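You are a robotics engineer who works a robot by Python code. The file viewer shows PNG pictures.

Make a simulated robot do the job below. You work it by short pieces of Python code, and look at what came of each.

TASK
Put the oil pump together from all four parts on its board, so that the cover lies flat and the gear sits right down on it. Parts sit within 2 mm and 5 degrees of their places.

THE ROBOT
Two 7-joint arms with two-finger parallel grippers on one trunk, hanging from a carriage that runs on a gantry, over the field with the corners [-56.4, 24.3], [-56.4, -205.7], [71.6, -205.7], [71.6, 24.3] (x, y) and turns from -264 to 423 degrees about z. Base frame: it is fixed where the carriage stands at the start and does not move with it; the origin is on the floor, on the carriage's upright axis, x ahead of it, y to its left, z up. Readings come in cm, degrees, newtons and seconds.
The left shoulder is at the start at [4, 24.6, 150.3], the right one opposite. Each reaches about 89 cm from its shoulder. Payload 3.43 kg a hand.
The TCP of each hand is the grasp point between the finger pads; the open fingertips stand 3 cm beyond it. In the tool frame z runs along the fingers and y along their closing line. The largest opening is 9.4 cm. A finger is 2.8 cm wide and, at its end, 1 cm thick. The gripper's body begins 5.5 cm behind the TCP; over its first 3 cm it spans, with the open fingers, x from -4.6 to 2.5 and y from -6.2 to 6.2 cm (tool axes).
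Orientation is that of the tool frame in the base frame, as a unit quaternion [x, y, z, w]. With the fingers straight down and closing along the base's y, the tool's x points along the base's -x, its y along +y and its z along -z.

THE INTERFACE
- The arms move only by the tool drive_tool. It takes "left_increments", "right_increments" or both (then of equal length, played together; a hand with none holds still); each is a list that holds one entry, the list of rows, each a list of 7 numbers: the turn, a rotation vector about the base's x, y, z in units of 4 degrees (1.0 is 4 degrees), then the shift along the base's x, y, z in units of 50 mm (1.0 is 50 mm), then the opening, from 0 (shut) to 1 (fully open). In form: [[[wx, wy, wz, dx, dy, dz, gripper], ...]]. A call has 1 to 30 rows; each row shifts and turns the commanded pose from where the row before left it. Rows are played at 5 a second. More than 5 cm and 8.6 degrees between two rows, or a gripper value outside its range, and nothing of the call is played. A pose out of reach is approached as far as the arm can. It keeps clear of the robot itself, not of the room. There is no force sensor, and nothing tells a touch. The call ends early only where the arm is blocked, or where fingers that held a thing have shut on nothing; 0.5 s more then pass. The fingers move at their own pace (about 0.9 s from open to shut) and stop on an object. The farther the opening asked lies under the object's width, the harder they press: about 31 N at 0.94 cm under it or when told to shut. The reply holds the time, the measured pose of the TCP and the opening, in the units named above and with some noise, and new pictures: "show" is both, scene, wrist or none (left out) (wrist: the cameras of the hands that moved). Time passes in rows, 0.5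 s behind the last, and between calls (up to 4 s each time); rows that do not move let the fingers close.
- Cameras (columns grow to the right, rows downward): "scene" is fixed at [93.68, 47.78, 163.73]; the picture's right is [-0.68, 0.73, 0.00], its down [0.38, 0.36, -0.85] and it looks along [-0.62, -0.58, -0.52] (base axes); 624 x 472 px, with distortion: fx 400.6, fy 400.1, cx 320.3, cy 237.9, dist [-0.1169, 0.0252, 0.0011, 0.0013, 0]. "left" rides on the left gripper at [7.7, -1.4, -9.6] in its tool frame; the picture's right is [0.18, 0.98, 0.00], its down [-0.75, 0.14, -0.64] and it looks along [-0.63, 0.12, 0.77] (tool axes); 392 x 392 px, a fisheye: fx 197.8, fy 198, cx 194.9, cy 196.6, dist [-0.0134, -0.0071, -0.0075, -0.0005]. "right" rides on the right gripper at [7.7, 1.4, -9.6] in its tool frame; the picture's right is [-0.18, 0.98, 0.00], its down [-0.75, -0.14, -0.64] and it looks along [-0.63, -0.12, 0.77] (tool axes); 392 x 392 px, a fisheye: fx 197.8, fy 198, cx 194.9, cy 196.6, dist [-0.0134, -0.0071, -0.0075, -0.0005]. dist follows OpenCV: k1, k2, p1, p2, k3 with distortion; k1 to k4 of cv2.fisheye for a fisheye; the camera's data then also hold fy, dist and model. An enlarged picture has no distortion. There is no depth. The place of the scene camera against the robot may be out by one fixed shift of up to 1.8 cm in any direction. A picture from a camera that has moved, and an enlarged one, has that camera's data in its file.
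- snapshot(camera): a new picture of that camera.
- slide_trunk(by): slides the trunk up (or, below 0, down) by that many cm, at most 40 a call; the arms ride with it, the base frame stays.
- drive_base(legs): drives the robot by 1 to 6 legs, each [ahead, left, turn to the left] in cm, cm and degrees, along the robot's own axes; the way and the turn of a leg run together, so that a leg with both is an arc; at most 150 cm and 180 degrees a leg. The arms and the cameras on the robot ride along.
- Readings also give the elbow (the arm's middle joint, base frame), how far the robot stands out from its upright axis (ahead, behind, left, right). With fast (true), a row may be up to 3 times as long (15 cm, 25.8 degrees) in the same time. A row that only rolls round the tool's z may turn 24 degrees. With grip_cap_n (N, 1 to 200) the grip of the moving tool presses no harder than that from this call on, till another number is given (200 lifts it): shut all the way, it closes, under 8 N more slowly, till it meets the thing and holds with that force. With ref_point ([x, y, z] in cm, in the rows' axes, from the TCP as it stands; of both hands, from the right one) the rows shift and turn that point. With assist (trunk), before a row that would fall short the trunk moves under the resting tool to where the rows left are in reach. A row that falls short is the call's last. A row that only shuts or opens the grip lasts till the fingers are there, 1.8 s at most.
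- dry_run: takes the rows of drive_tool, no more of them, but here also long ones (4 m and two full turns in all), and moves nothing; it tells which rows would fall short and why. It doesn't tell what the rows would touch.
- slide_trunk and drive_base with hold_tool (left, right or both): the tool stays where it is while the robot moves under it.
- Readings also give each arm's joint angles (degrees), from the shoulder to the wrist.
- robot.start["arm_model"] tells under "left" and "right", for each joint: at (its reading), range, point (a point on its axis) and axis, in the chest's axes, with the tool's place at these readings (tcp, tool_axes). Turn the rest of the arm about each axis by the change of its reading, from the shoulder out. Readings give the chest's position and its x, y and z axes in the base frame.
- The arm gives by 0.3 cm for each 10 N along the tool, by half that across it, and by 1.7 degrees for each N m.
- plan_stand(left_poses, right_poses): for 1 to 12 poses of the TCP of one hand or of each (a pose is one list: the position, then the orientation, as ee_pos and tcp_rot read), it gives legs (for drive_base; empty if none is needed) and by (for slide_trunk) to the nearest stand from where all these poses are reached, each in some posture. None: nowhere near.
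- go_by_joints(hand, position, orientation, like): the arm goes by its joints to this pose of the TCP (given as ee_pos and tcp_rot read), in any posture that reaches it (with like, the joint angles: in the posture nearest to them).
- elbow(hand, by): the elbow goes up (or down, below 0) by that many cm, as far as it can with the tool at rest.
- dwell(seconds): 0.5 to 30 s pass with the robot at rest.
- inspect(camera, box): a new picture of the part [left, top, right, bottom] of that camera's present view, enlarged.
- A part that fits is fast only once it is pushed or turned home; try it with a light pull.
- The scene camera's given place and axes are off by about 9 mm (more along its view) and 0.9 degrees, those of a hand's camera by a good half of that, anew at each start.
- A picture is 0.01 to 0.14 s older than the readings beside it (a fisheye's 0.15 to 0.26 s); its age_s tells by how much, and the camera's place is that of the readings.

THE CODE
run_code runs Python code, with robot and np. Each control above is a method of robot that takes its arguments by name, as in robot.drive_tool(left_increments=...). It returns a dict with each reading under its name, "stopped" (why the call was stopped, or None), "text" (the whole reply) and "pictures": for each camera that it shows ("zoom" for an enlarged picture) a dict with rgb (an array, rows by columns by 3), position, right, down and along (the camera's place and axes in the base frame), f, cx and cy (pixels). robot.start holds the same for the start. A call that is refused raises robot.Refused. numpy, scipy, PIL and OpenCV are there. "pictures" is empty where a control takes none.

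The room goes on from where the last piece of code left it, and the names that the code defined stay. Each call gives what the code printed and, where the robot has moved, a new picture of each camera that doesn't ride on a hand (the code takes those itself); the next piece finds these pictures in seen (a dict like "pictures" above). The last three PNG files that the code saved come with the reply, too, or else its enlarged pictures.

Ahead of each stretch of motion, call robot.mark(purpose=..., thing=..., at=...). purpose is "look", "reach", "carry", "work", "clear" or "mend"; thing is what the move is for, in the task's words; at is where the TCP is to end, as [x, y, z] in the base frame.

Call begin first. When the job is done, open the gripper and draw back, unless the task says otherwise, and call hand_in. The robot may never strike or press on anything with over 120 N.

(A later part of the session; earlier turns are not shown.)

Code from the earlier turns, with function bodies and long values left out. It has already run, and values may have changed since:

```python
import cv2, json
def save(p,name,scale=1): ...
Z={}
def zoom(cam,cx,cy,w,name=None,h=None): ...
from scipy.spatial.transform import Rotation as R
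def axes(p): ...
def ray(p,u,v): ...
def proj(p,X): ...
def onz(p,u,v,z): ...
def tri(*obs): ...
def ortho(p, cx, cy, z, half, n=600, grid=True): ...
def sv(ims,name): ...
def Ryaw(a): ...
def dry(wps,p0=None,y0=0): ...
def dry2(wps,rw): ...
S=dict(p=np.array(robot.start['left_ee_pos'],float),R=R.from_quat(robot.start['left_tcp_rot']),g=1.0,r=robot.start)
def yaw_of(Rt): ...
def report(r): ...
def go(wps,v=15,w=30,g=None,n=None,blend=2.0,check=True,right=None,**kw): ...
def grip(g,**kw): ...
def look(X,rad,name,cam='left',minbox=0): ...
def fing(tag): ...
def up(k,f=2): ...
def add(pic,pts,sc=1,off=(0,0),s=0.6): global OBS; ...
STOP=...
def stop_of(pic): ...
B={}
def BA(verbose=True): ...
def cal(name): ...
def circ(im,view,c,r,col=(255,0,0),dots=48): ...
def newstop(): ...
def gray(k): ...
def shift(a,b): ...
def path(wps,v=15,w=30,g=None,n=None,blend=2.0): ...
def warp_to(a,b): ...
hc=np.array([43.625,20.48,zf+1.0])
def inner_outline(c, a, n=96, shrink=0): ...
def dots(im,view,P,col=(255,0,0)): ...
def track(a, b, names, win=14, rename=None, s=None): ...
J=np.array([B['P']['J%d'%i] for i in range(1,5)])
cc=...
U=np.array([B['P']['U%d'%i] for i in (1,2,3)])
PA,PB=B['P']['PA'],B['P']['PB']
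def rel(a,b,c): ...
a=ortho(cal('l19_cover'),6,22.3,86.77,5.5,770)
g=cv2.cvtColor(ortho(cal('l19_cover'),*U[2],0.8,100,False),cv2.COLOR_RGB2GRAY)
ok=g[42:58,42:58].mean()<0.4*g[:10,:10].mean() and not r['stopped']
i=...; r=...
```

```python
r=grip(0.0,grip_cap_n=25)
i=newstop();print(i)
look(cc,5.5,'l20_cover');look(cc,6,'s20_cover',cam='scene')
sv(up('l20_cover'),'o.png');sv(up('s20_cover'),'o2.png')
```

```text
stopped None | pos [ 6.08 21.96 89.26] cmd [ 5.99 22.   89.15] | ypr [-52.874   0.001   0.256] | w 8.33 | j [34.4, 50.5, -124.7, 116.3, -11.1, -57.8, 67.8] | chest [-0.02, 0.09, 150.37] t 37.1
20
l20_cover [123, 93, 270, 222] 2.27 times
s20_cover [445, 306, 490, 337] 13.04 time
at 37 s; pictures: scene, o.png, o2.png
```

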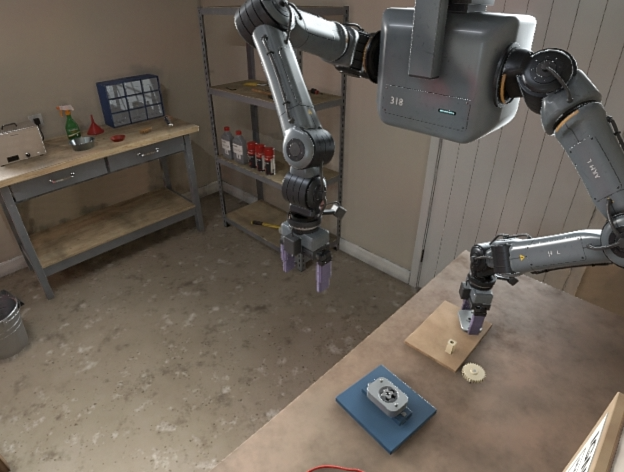

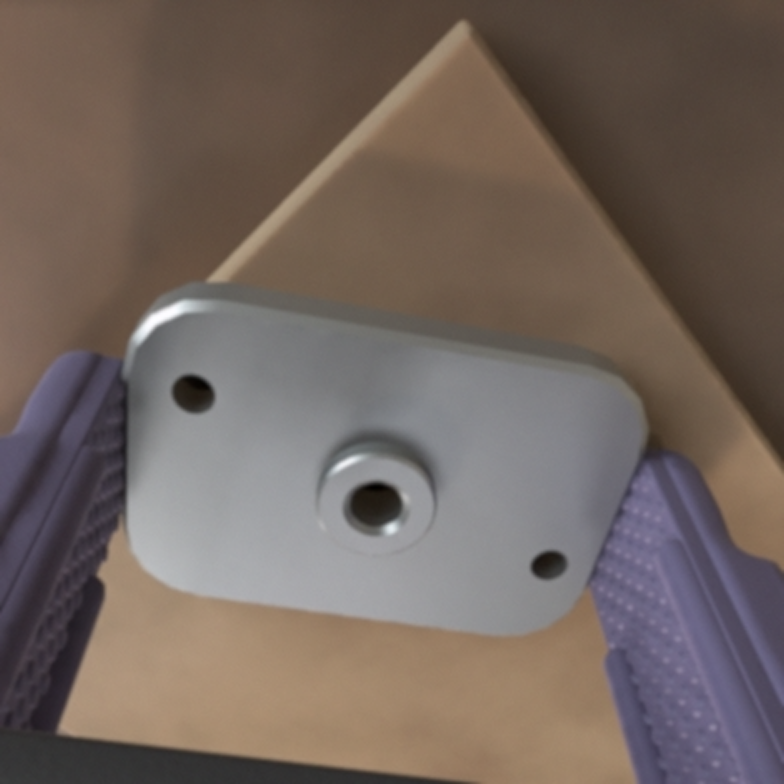

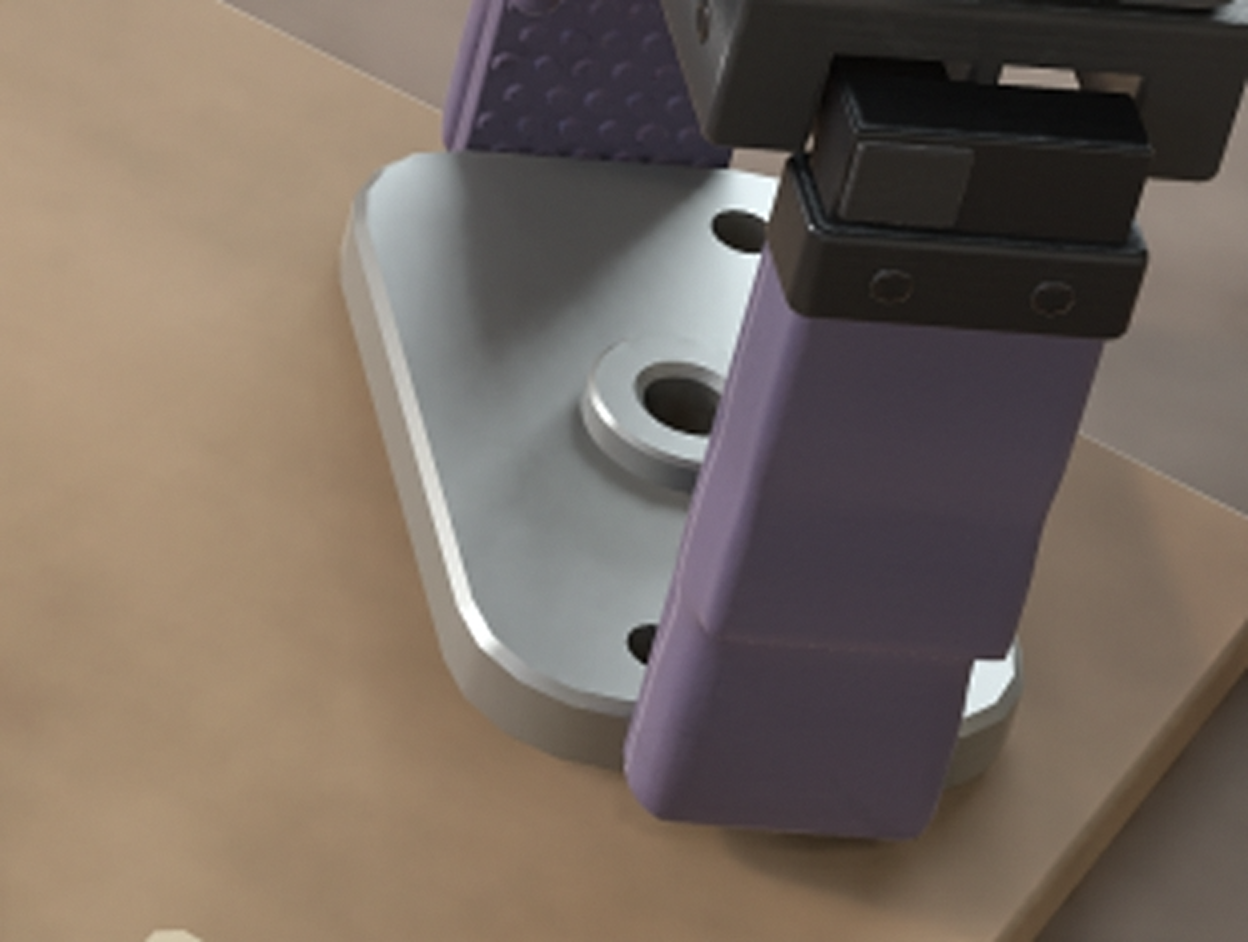

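```python
robot.mark(purpose='carry',thing='cover',at=[43.55,20.24,93.3])
r=go([(5.99,22.0,92.5,-53),(11,21.8,96.3,-47),(43.56,20.22,96.6,-7.65),(43.56,20.22,94.5,-7.65)],v=14,w=35,show='wrist')
if r:
    S['r']=robot.dwell(seconds=0.5)
    i=newstop();print(i)
    c=S['p']-[0,0,2.4]
    look(c,6,'l21_cover');look(hc+[0,0,1],5,'s21_cover',cam='scene');look(hc+[0,0,1.5],4.5,'r21_cover',cam='right')
    look([*PA[:2],c[2]],1,'l21_ha',minbox=50);look([*PB[:2],c[2]],1,'l21_hb',minbox=40);look(c+[0,0,.4],1,'l21_hc',minbox=40);look(B['P']['C1'],1,'l21_c1',minbox=30);look(B['P']['C2'],1,'l21_c2',minbox=30)
    sv([up('l21_cover'),up('r21_cover')],'o.png');sv(up('s21_cover'),'o2.png');sv([[up(k,1) for k in ['l21_ha','l21_hb','l21_hc']],[up(k,1) for k in ['l21_c1','l21_c2','l21_cover']]],'o3.png')
```

```text
stopped None | pos [43.52 20.03 94.45] cmd [43.56 20.22 94.5 ] | ypr [-7.681 -0.122  0.107] | w 8.33 | j [53.4, 34.4, -88.1, 81.1, -65.0, -26.1, 122.8] | chest [-0.09, 0.11, 150.35] t 41.7
21
l21_cover [117, 85, 278, 227] 2.00 times
s21_cover [362, 372, 409, 411] 11.26 time
r21_cover [313, 75, 351, 122] 3.35 times
l21_ha [130, 122, 181, 173] 6.75 times
l21_hb [216, 166, 257, 207] 7.39 times
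l21_hc [177, 152, 218, 193] 7.39 times
l21_c1 [101, 39, 132, 70] 4.82 times
l21_c2 [283, 74, 314, 105] 6.15 times
at 42 s; pictures: scene, o.png, o2.png, o3.png
```

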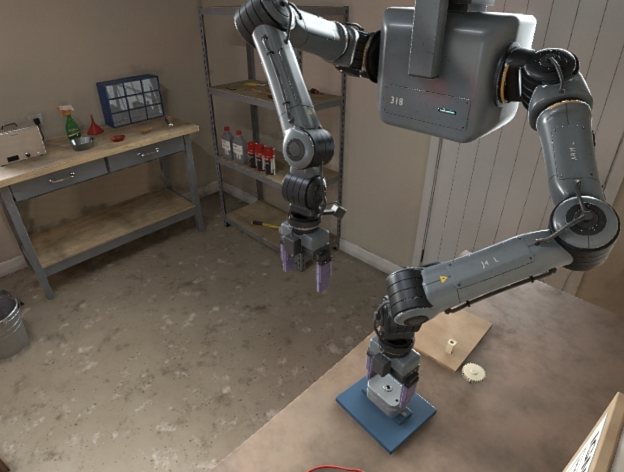

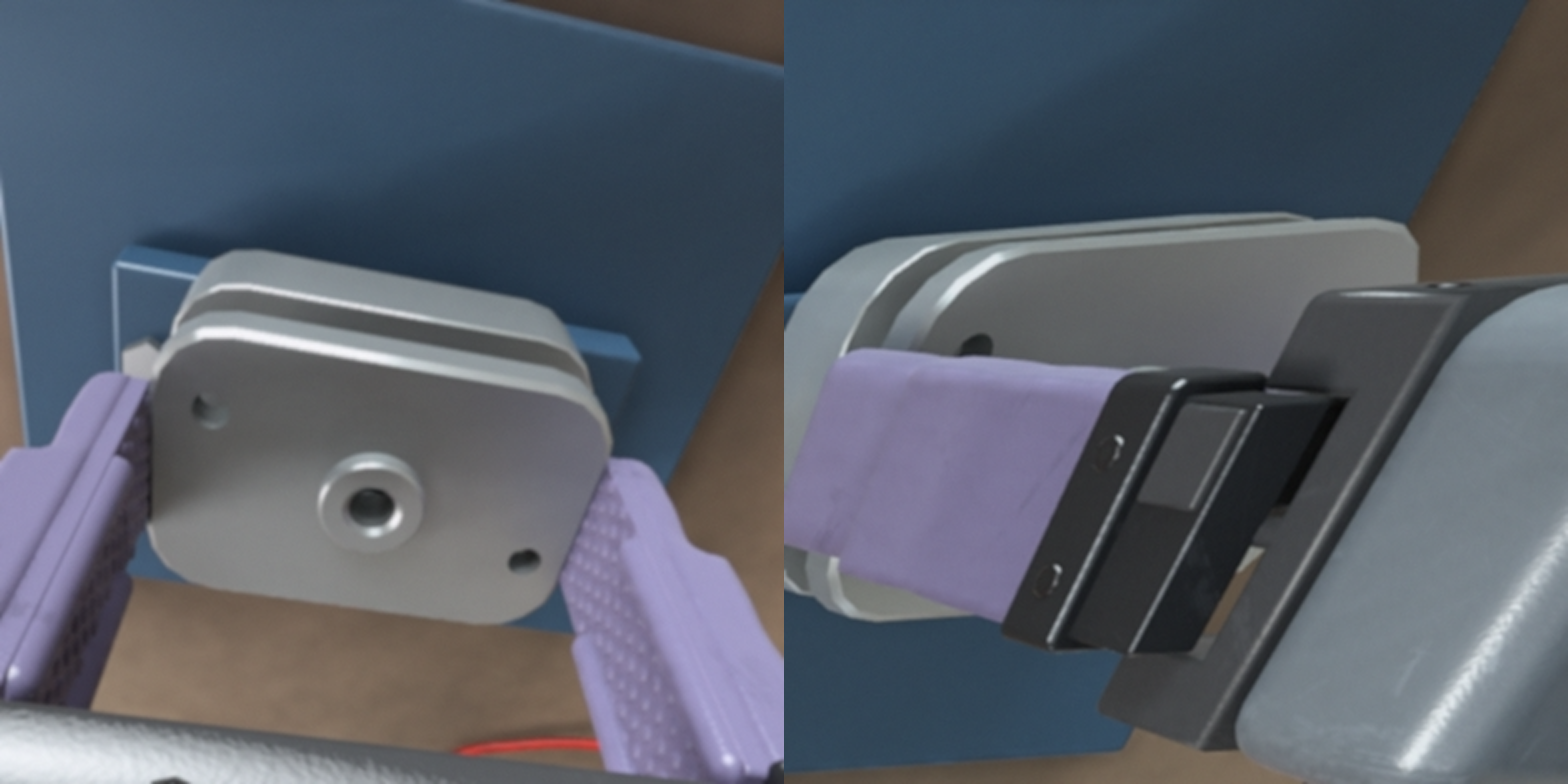

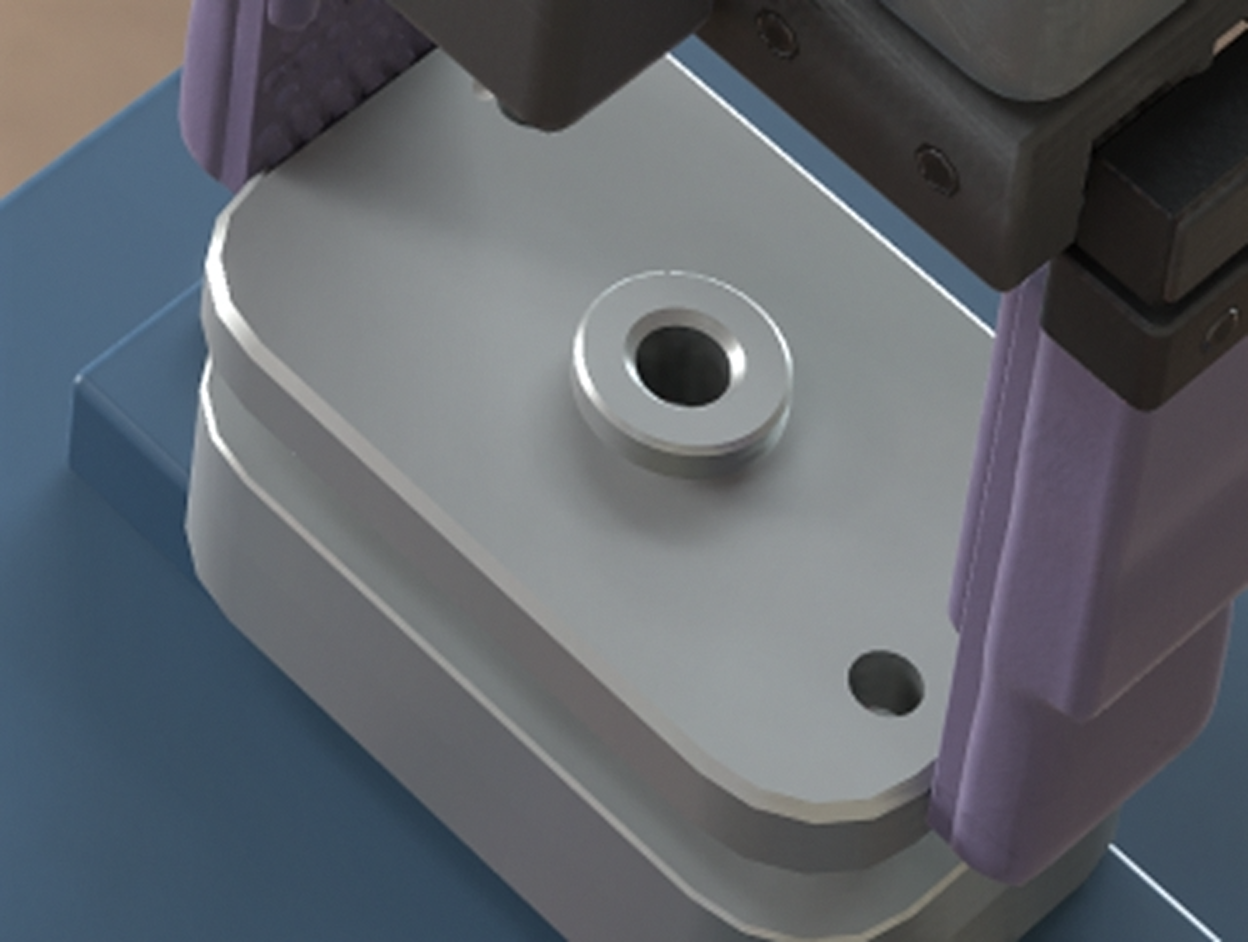

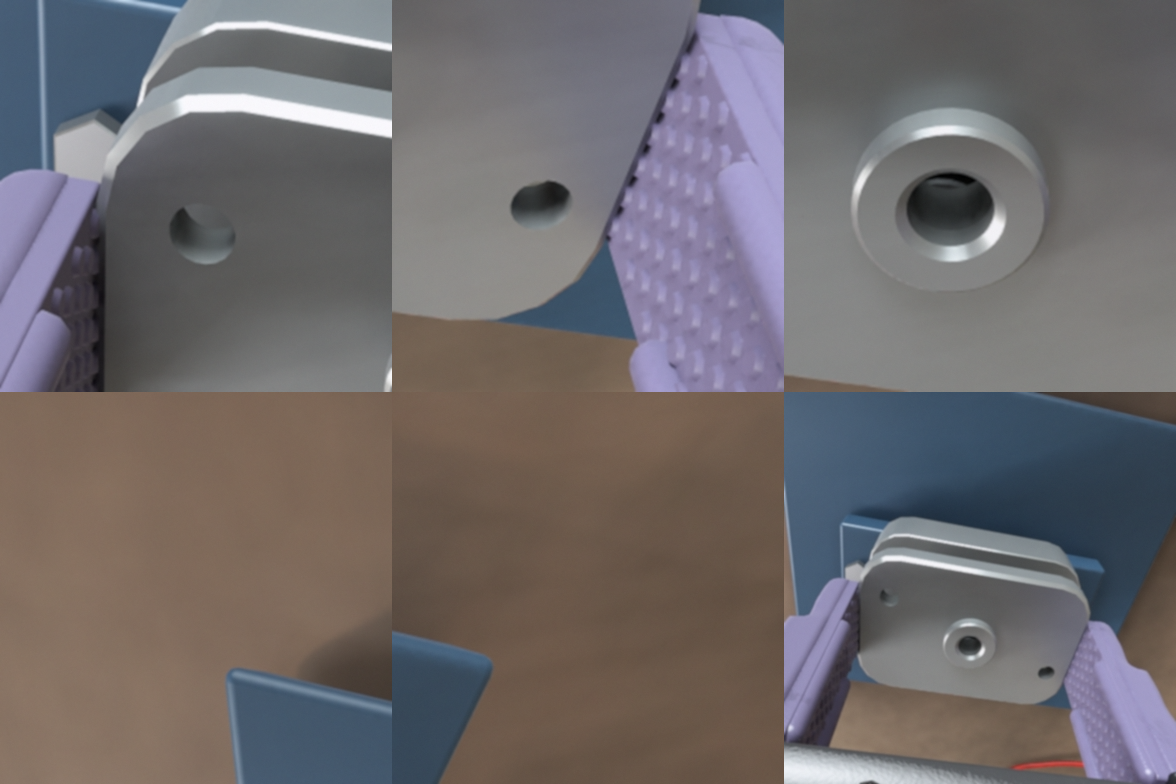

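```python
add('l21_ha',dict(V1=(202,233.5)),s=0.6);add('l21_hb',dict(V2=(540.5-392,204)),s=0.6);add('l21_hc',dict(V3=(950-784,215.5)),s=0.6)
add('s21_cover',dict(V2=(885.5,683),V3=(685.5,358)),2,s=0.6)
add('l21_c1',dict(C1=(229,670-392)),s=2);add('l21_c2',dict(C2=(493-392,662-392)),s=2)
add('l12_pa',dict(W1=(599,965),W2=(492,925),W3=(382,930),W5=(58,1004)),2,off=(0,784),s=1.2)
add('l6_pa',dict(W1=(643,990),W2=(542,937),W3=(428,928),W5=(78,967)),2,off=(0,784),s=1.2)
add('l21_ha',dict(W1=(271,28),W2=(218,33),W3=(175,57),W5=(92,120)),s=1.5)
BA(False);print(B['x'][:20],B['D'][-1:])
V=np.array([B['P']['V%d'%i] for i in (1,2,3)]);print(V,np.linalg.norm(V[1]-V[0]),np.degrees(np.arctan2(*(V[1]-V[0])[1::-1]))) if 'V1' in B['P'] else None
```

```text
[ 0.286 -0.186 -0.666 -0.578  0.254 -0.319 -0.222 -1.511 -0.178  0.618 -0.11   0.074  0.4   -0.07  -0.328  0.321 -0.601 -0.112  1.374  0.078] [[ 0.003 -0.024 -0.005  0.057 -0.036 -0.061]]
Traceback (most recent call last):
  File "code46", line 8, in <module>
    V=np.array([B['P']['V%d'%i] for i in (1,2,3)]);print(V,np.linalg.norm(V[1]-V[0]),np.degrees(np.arctan2(*(V[1]-V[0])[1::-1]))) if 'V1' in B['P'] else None
                ~~~~~~^^^^^^^^^
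KeyError: 'V1'
at 42 s; pictures: none, as the robot has not moved
```

```python
V2,V3=B['P']['V2'],B['P']['V3'];V1=onz(cal('l21_ha'),202,233.5,V2[2]);PA,PB=B['P']['PA'],B['P']['PB']
print(V1,V2,V3,np.linalg.norm(V2-V1),np.degrees(np.arctan2(*(V2-V1)[1::-1])))
print(PA,PB,np.linalg.norm(PB-PA),np.degrees(np.arctan2(*(PB-PA)[1::-1])));print('err',V1-PA,V2-PB)
zf=np.mean([B['P']['K%d'%i][2] for i in range(1,9)]);print(zf,[B['P'][k] for k in ['W1','W2','W3']])
look([40.7,20.5,90.5],3.3,'l21_edge')
def rrect(c,a,L=4.2,W=2.8,r=1.4,step=0.25):
    P=[]
    for t in np.arange(-(L-r),L-r+1e-6,step): P+=[(t,W),(t,-W)]
    for t in np.arange(-(W-r),W-r+1e-6,step): P+=[(L,t),(-L,t)]
    return np.array(P)@R.from_euler('z',a,degrees=True).as_matrix()[:2,:2].T+np.array(c)[:2]
d=(PB-PA)[:2]/np.linalg.norm((PB-PA)[:2]);sh=(PA+PB)[:2]/2-0.226*np.array([-d[1],d[0]])-0.015*d;print('shaft',sh)
v=(43.55,20.25,4.6)
def ov(k,z):
    im=dots(ortho(cal(k),*v[:2],z,v[2],780),v,rrect(sh,82.3))
    circ(im,v,PA,0.33,dots=16);circ(im,v,PB,0.33,dots=16);return im
sv([[ov('l21_edge',zf+1),ov('l21_edge',V2[2])],[ov('s1_house',zf+1),ov('s21_cover',V2[2])]],'o.png')
sv([ov('r12_inner',PA[2]),ov('r21_cover',V2[2])],'o2.png')
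```

```text
[41.912 17.281 92.004] [44.93  23.338 92.004] [43.602 20.188 92.42 ] 6.767443569749733 63.52403997311542
[41.854 17.312 90.807] [44.835 23.356 90.822] 6.738723300044748 63.74762598827062
err [ 0.059 -0.031  1.196] [ 0.095 -0.017  1.182]
89.12007527776231 [array([40.525, 17.817, 89.848]), array([40.5  , 17.274, 90.091]), array([40.727, 16.803, 90.132])]
l21_edge [157, 80, 248, 165] 3.67 times
shaft [43.54  20.221]
at 42 s; pictures: o.png, o2.png
```

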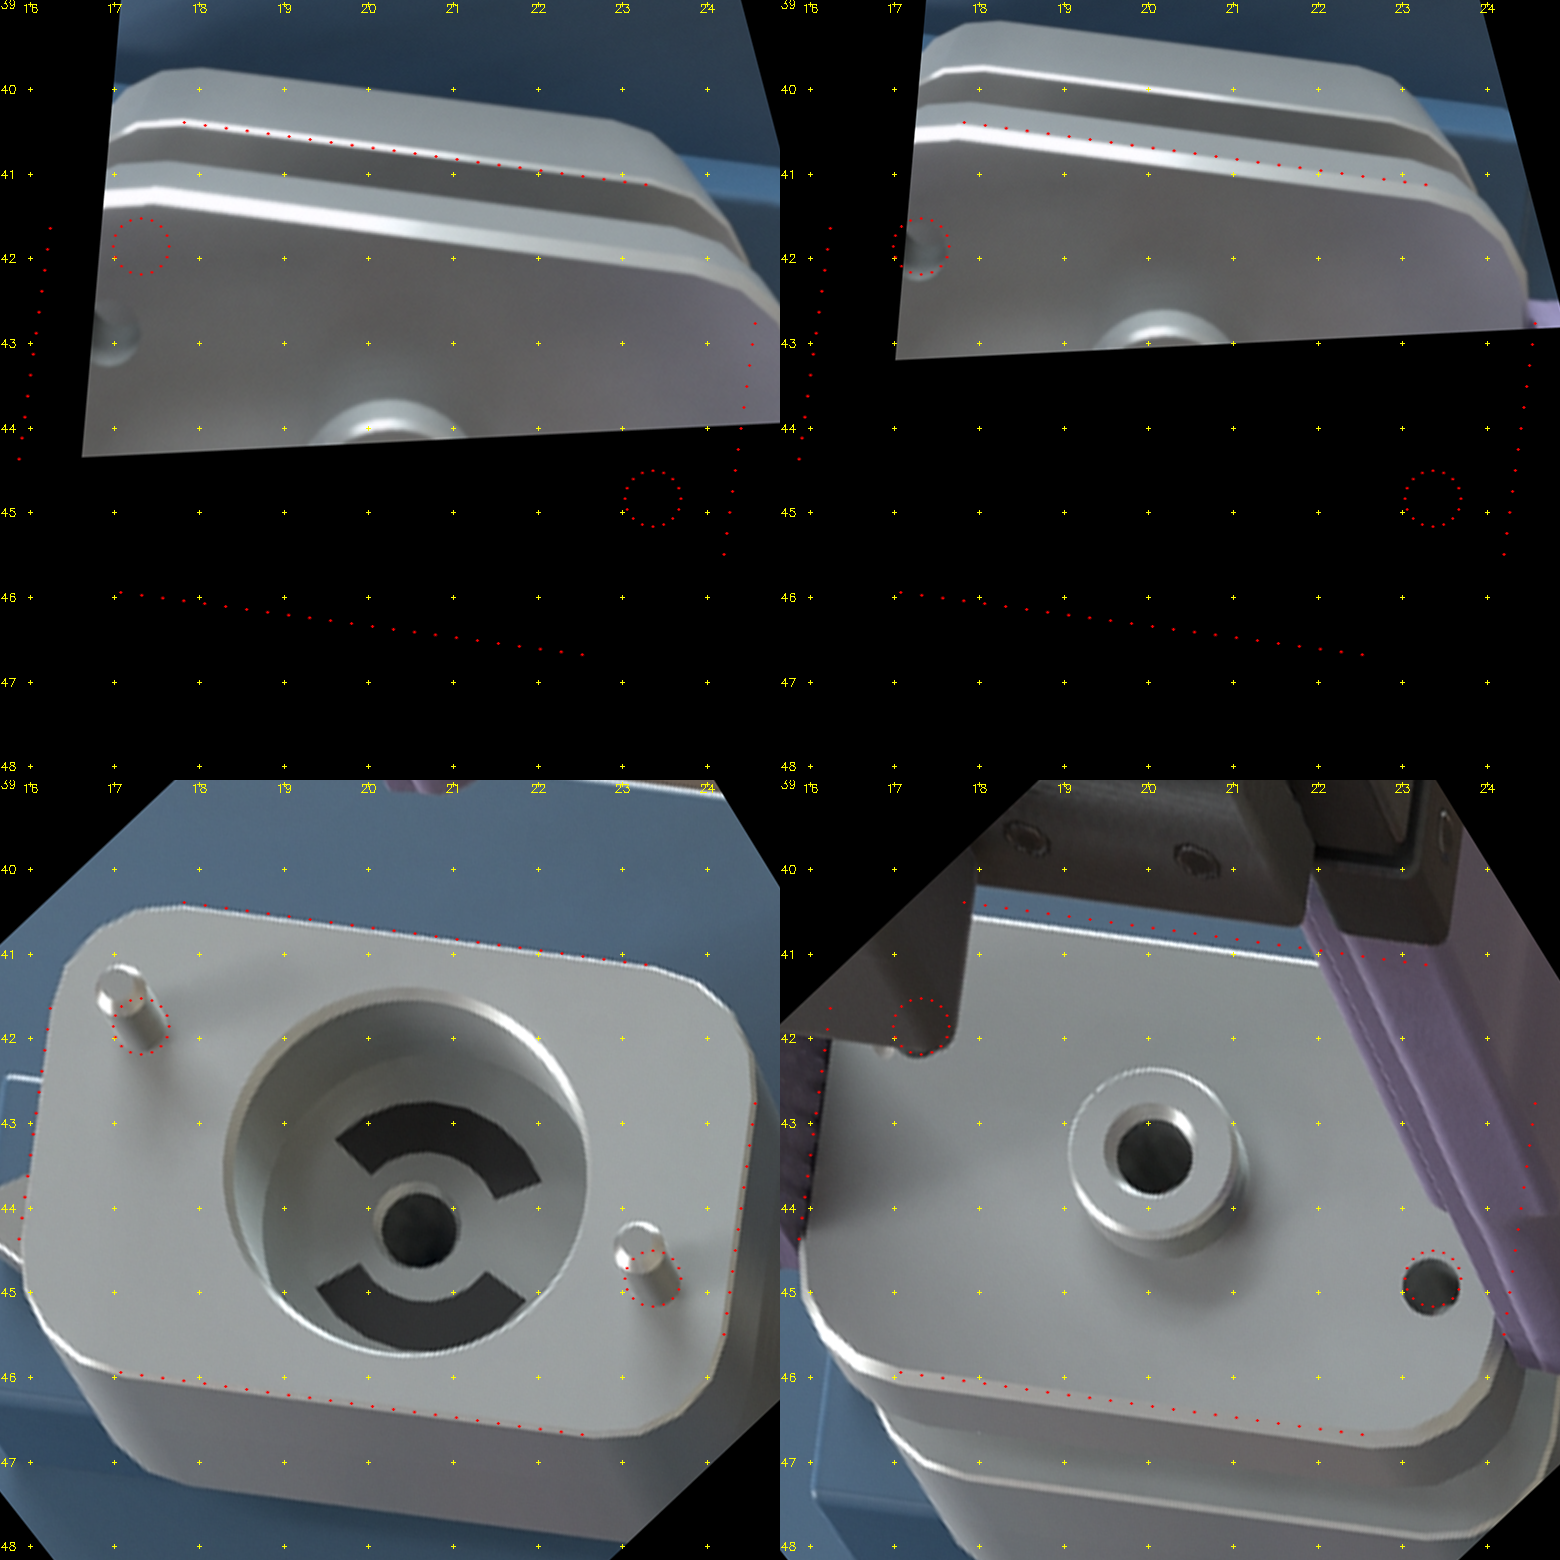

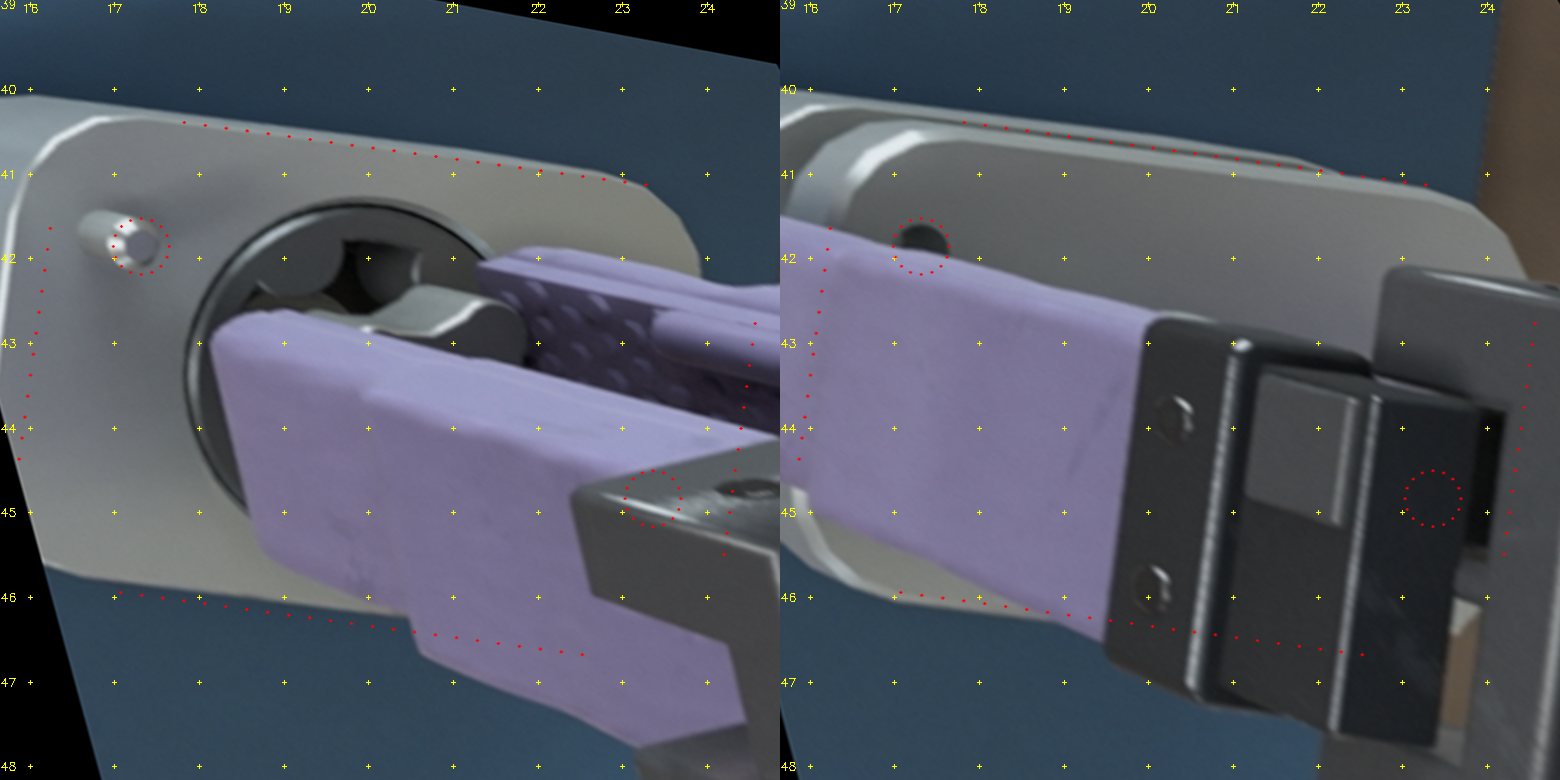

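```python
r=go([(43.505,20.225,94.25,-7.45),(43.505,20.225,93.33,-7.45)],v=1.0,blend=0.1,show='wrist')
i=newstop();print(i)
c=S['p']-[0,0,2.45]
look(c,6,'l22_cover');look(hc+[0,0,0.5],5,'s22_cover',cam='scene');look(hc+[0,0,1],4.5,'r22_cover',cam='right')
look([*PA[:2],c[2]],1,'l22_ha',minbox=50);look([*PB[:2],c[2]],1,'l22_hb',minbox=40);look(c+[0,0,.4],1,'l22_hc',minbox=40)
sv([up('l22_cover'),up('r22_cover')],'o.png');sv(up('s22_cover'),'o2.png');sv([up(k,1) for k in ['l22_ha','l22_hb','l22_hc']],'o3.png')
```

```text
stopped None | pos [43.69 20.24 93.47] cmd [43.505 20.225 93.33 ] | ypr [-7.567 -0.122  0.107] | w 8.33 | j [52.5, 33.8, -88.3, 79.4, -63.5, -26.1, 121.4] | chest [-0.09, 0.12, 150.35] t 44.3
22
l22_cover [116, 86, 274, 225] 2.05 times
s22_cover [362, 374, 409, 413] 11.24 time
r22_cover [311, 74, 349, 121] 3.42 times
l22_ha [129, 122, 180, 173] 6.74 times
l22_hb [213, 165, 254, 206] 7.39 times
l22_hc [174, 151, 215, 192] 7.39 times
at 44 s; pictures: scene, o.png, o2.png, o3.png
```

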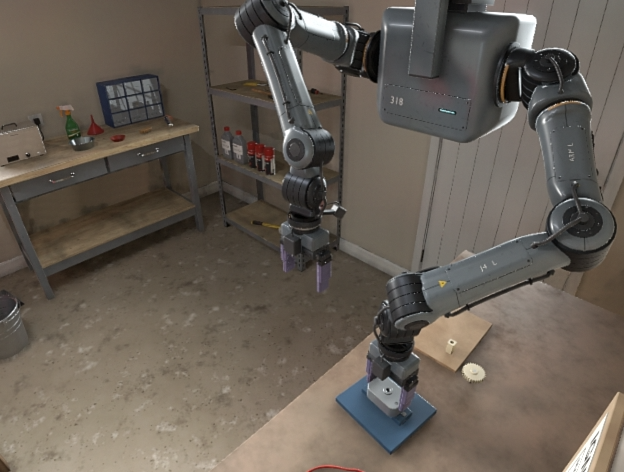

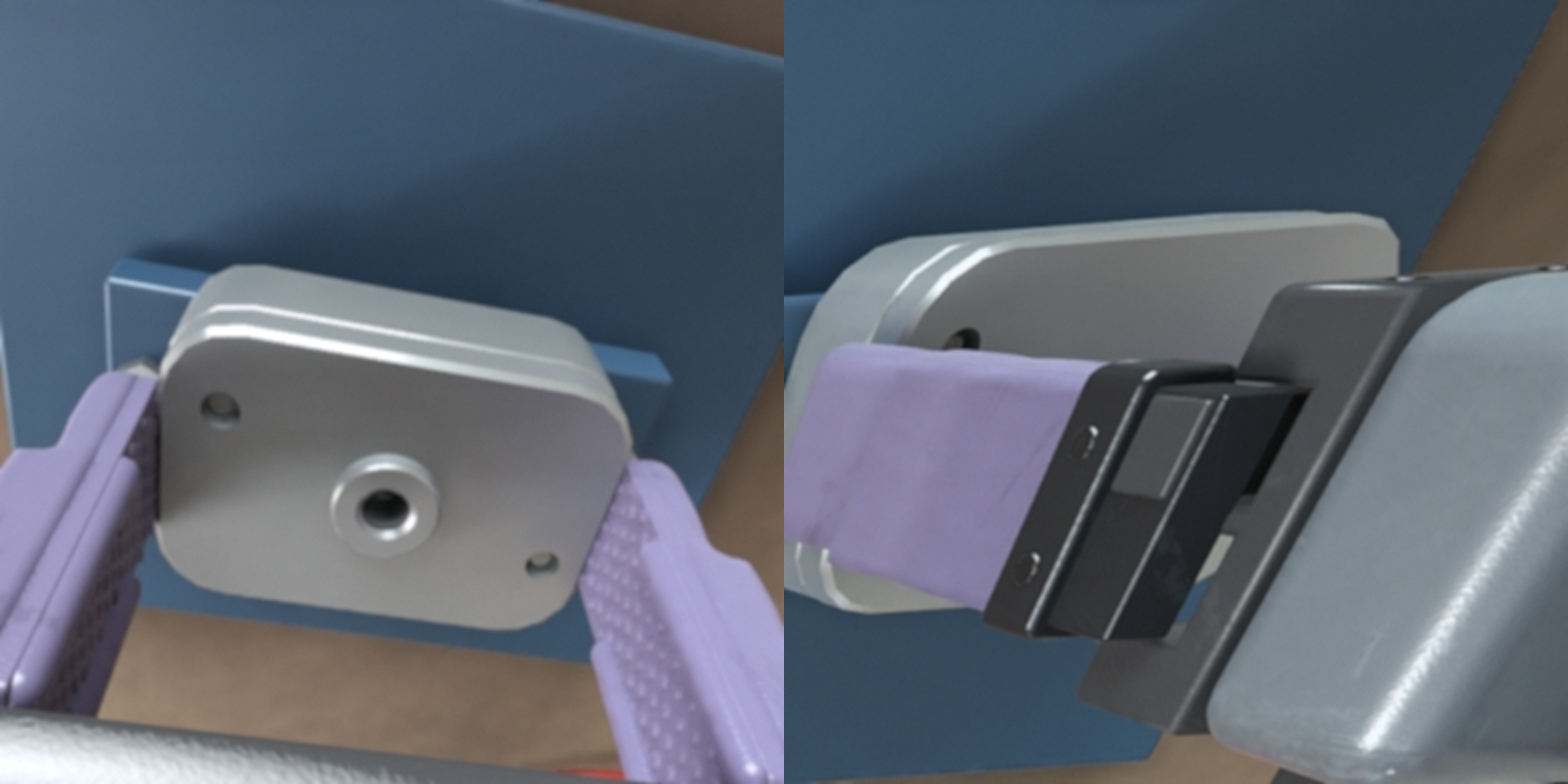

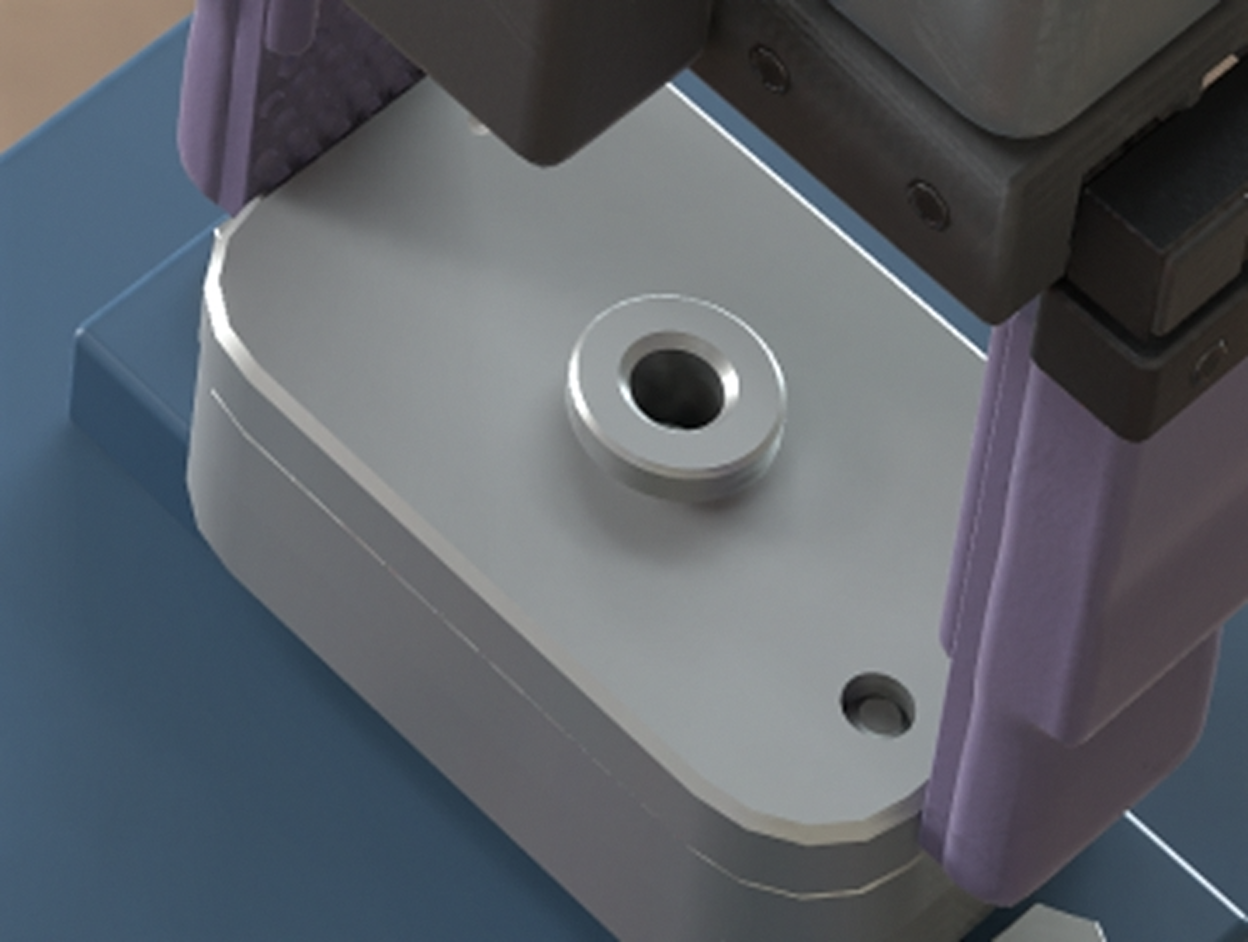

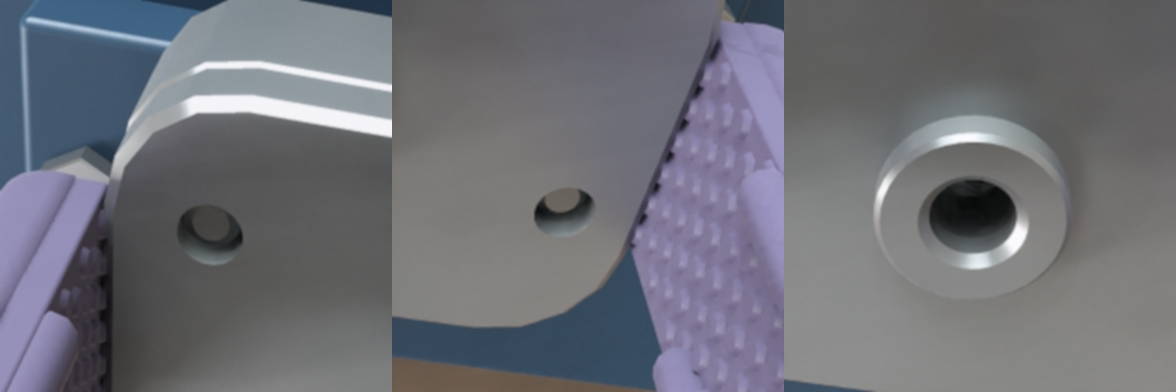

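```python
add('l22_hb',dict(X2=(564.5-392,212)),s=0.6);add('l22_hc',dict(X3=(973.5-784,222)),s=0.6);add('l22_hb',dict(PB=(562-392,199)),s=1)
add('s22_cover',dict(X2=(877.5,705),X3=(678.5,381)),2,s=0.6);add('l22_ha',dict(PA=(210,222),W5=(83,155)),s=1.2)
robot.mark(purpose='work',thing='cover',at=[43.51,20.22,93.0])
r=go([(43.51,20.225,92.95,-7.45)],v=0.8)
i=newstop();print(i)
look(hc+[0,0,0.5],5,'s23_cover',cam='scene');look(hc+[0,0,1],4.5,'r23_cover',cam='right')
look([*PA[:2],c[2]],1,'l23_ha',minbox=50);look([*PB[:2],c[2]],1,'l23_hb',minbox=40);look(c+[0,0,.4],1,'l23_hc',minbox=40)
rn=dict(X2='Y2',X3='Y3')
track('s22_cover','s23_cover',list(rn),rename=rn,win=35);track('l22_hb','l23_hb',['X2'],rename=rn,win=40);track('l22_hc','l23_hc',['X3'],rename=rn,win=60);track('l22_ha','l23_ha',['PA','W5'],win=20);track('l22_hb','l23_hb',['PB'],win=18)
BA(False);print(B['D'][-3:],{k:B['P'][k] for k in ['X2','X3','Y2','Y3','PA','PB']})
sv([up(k,1) for k in ['l23_ha','l23_hb','r23_cover']],'o3.png');sv(up('s23_cover'),'o2.png')
look([24,31.6,88.5],3.6,'s23_gear',cam='scene')
sv([[ortho(cal(k),24,31.6,89.3,3.4,700) for k in row] for row in [['s23_gear','l9_gear'],['l2_gear','l9_hub']]],'o.png')
```

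```text
stopped None | pos [43.7  20.24 93.46] cmd [43.51  20.225 92.95 ] | ypr [-7.567 -0.008  0.114] | w 8.33 | j [52.5, 33.7, -88.2, 79.3, -63.5, -26.1, 121.4] | chest [-0.08, 0.14, 150.36] t 45.4
23
s23_cover [362, 374, 409, 413] 11.24 time
r23_cover [311, 74, 349, 121] 3.42 times
l23_ha [129, 122, 180, 173] 6.74 times
l23_hb [213, 165, 254, 206] 7.39 times
l23_hc [174, 151, 215, 192] 7.39 times
   X2 [0.05 0.15] 1.0
   X3 [-0.15  0.25] 1.0
   X2 [0.45 0.25] 1.0
   X3 [-0.15  0.45] 1.0
   PA [ 1.45 -0.15] 0.96
   W5 [ 1.35 -0.65] 1.0
   PB [ 1.45 -0.05] 1.0
[[-0.003 -0.018 -0.014  0.063 -0.029 -0.056]
 [ 0.067 -0.     0.063  0.039 -0.039 -0.024]
 [ 0.083 -0.007  0.403  0.011 -0.043  0.002]] {'X2': array([44.884, 23.361, 90.966]), 'X3': array([43.558, 20.219, 91.383]), 'Y2': array([44.883, 23.353, 90.956]), 'Y3': array([43.562, 20.211, 91.376]), 'PA': array([41.847, 17.311, 90.795]), 'PB': array([44.827, 23.355, 90.8  ])}
s23_gear [455, 360, 487, 385] 13.76 time
at 45 s; pictures: scene, o3.png, o2.png, o.png
```

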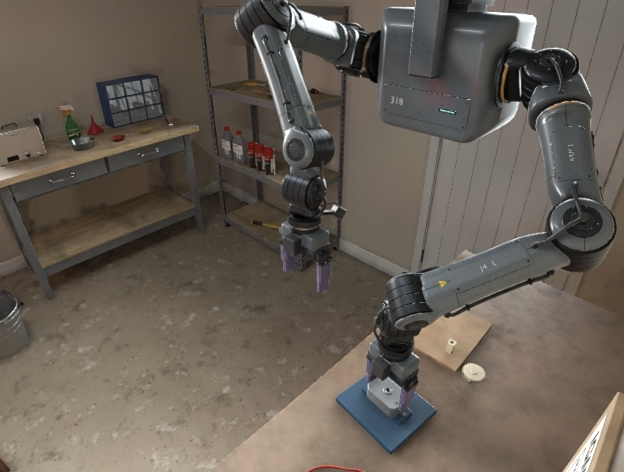

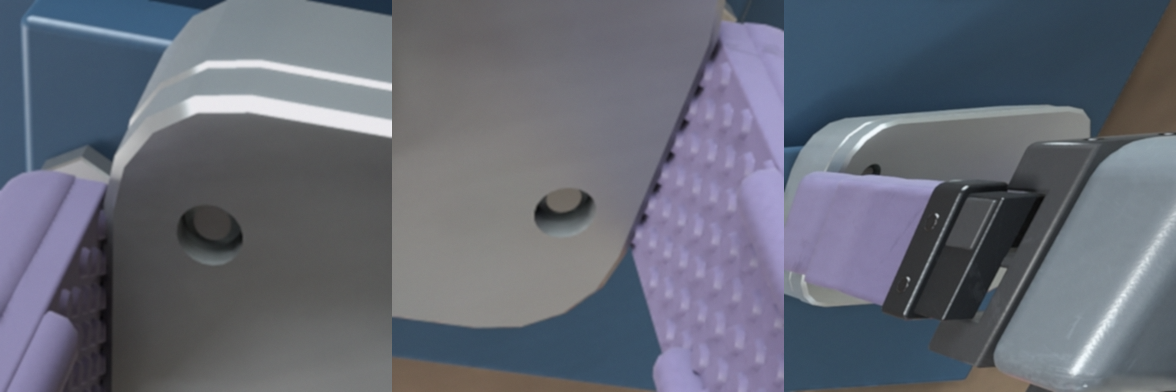

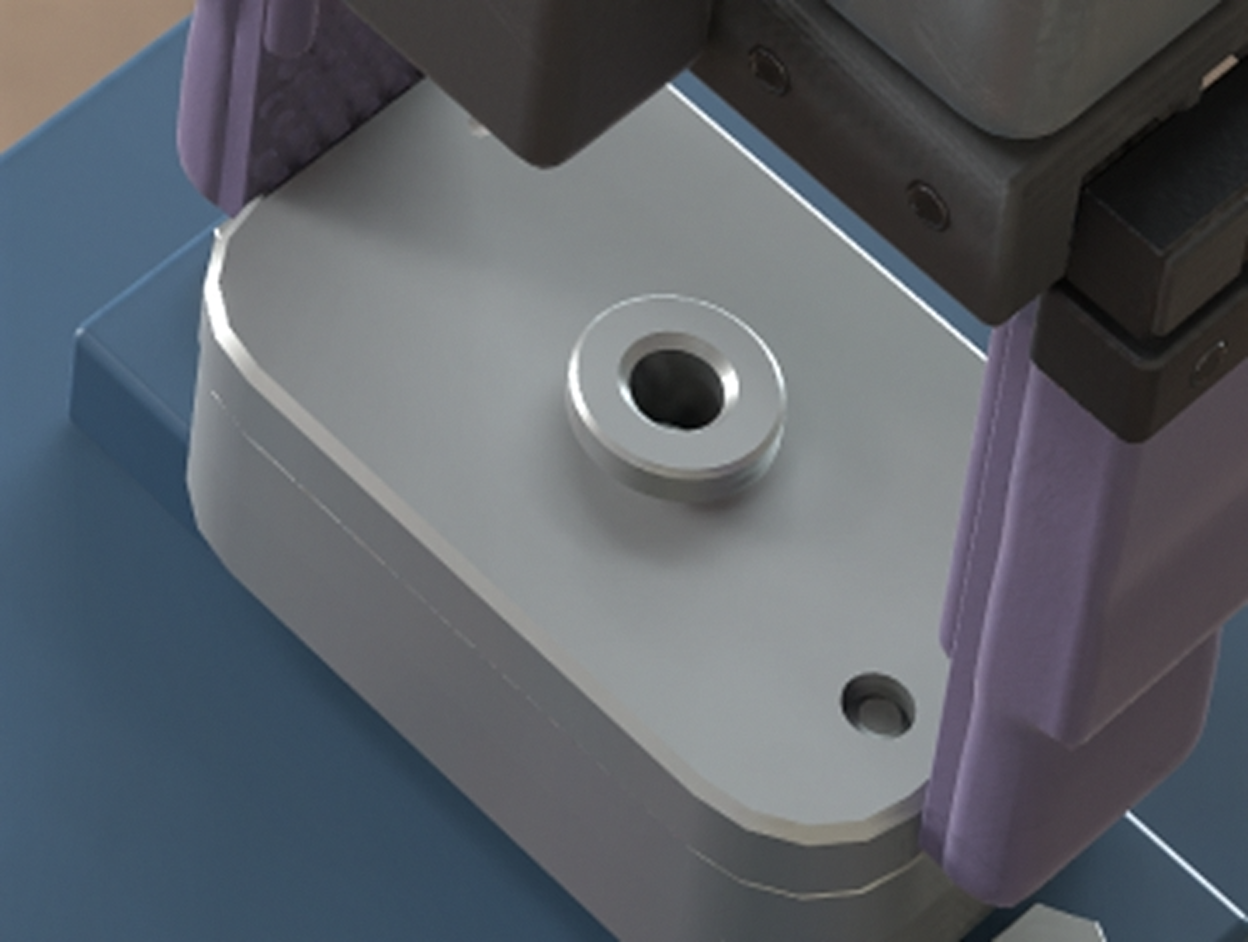

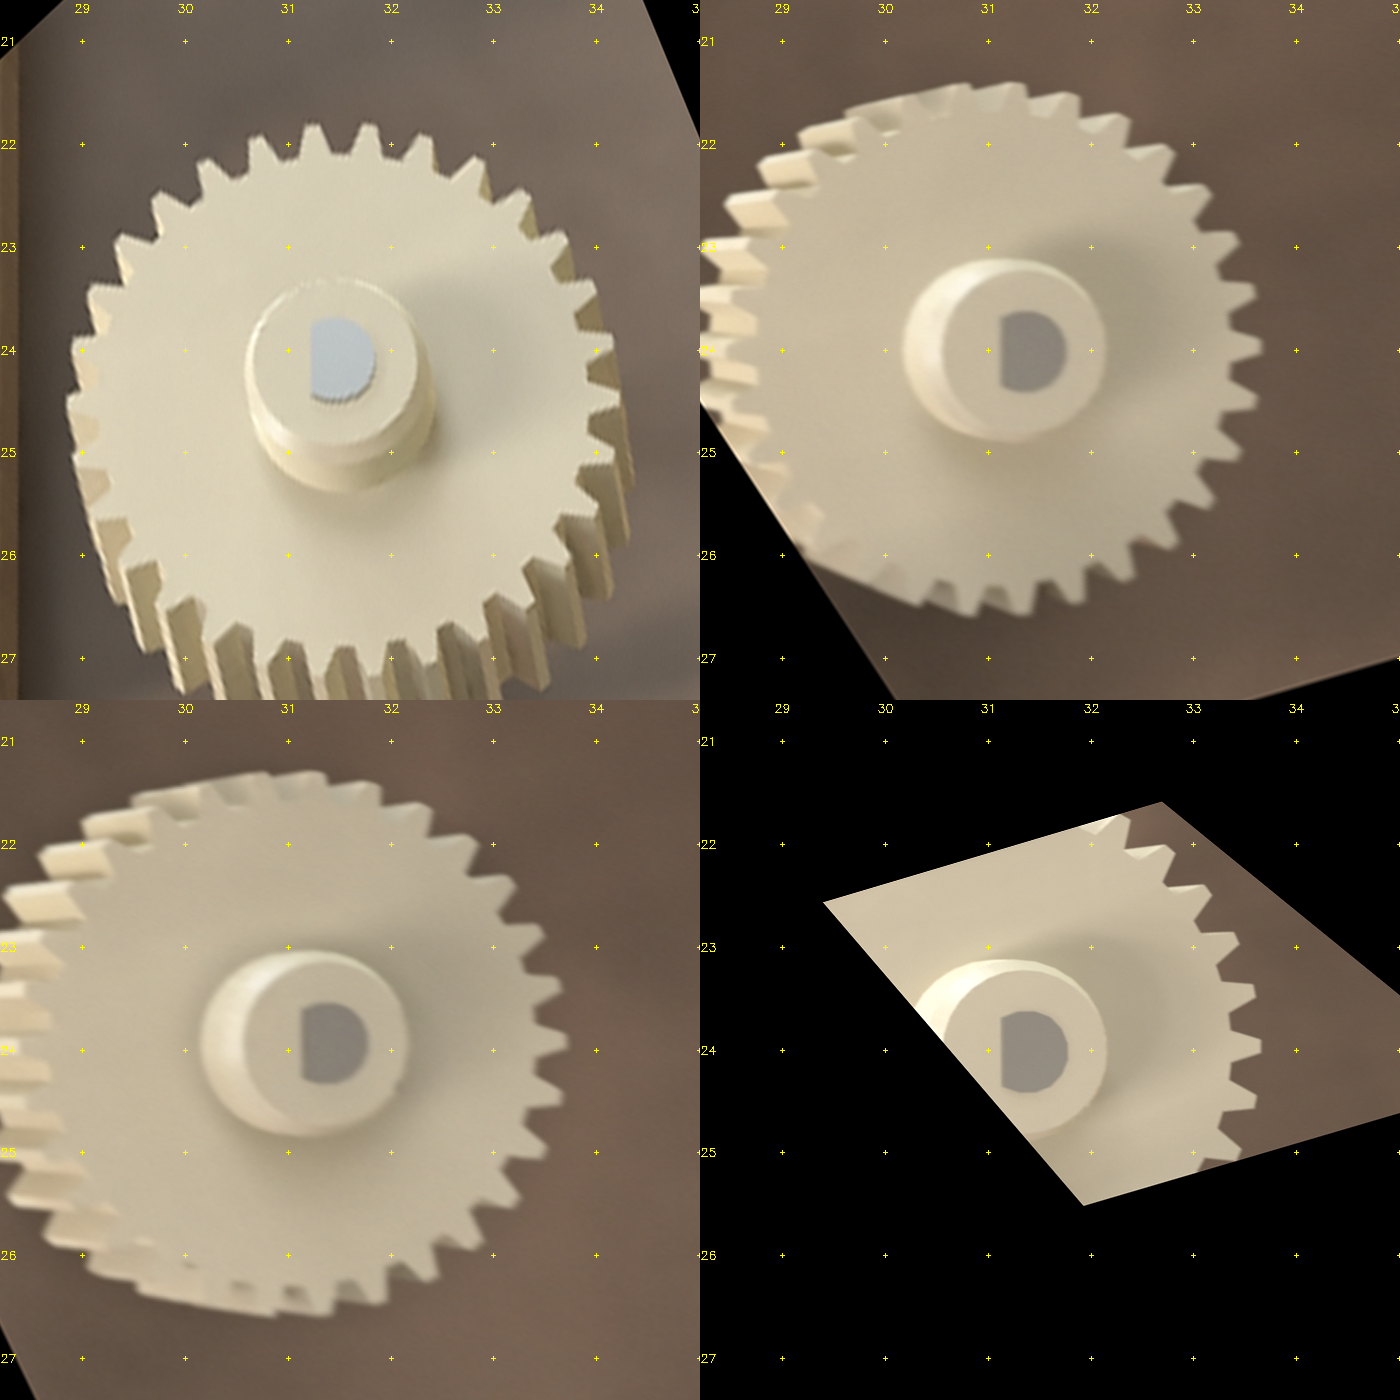

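```python
STOP[22]['p'][2]=93.44;STOP[23]['p'][2]=93.43
robot.mark(purpose='clear',thing='cover',at=[43.51,20.22,93.42])
r=robot.drive_tool(left_increments=[[[0,0,0,0,0,0.047,0.],[0,0,0,0,0,0.047,0.],[0,0,0,0,0,0,1.]]])
S.update(p=S['p']+[0,0,0.47],g=1.0,r=r);report(r)
if r['left_width']>9.2:
    robot.mark(purpose='reach',thing='gear',at=[24.0,31.43,91.0])
    rows,p,Rt,_=path([(43.51,20.225,96.6,-7.45),(25,30.85,96.3,-41.5),(24.02,31.4,93.6,-41.5)],v=12,w=35)
    for k,row in enumerate(rows):
        if k>=6: row[6]=0.75
    d=robot.dry_run(left_increments=[rows]);print(d['text'],len(rows),np.cumsum([x[5]*5 for x in rows]))
    if 'every row' in d['text']:
        r=robot.drive_tool(left_increments=[rows+[rows[-1]]]);S.update(p=p,R=Rt,g=0.75,r=r);report(r)
        i=newstop();print(i)
        gc=np.array([24.0,31.43,89.0])
        look(gc,3.3,'l24_gear');look(gc+[0,0,.2],1.2,'l24_hub');look(gc-[0,0,0.8],4,'s24_gear',cam='scene');look(hc+[0,0,0.5],5,'s24_cover',cam='scene');look(hc+[0,0,1],4.5,'r24_cover',cam='right')
        sv([up('l24_gear'),up('l24_hub')],'o.png');sv(up('s24_gear'),'o2.png');sv([up('s24_cover',1),cv2.resize(Z['r24_cover']['rgb'],(471,471))],'o3.png')
```

```text
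stopped None | pos [43.65 20.27 93.35] cmd [43.51  20.225 93.42 ] | ypr [-7.567 -0.008  0.114] | w 9.39 | j [52.4, 33.7, -88.2, 79.1, -63.4, -26.0, 121.1] | chest [-0.09, 0.11, 150.34] t 46.8
every row is in reach 16 [0.355 1.419 2.783 3.147 3.114 3.081 3.048 3.015 2.982 2.95  2.917 2.662 1.49  0.507 0.18  0.18 ]
stopped None | pos [24.02 31.29 93.47] cmd [24.02 31.4  93.6 ] | ypr [-41.474  -0.107  -0.041] | w 7.0 | j [44.1, 64.5, -100.7, 112.5, -43.5, -35.5, 82.9] | chest [-0.0, -0.09, 150.2] t 50.2
24
l24_gear [155, 120, 237, 190] 4.45 times
l24_hub [180, 146, 211, 172] 7.39 times
s24_gear [453, 359, 488, 387] 13.76 time
s24_cover [362, 374, 409, 413] 11.24 time
r24_cover [311, 74, 349, 121] 3.42 times
at 50 s; pictures: scene, o.png, o2.png, o3.png
```

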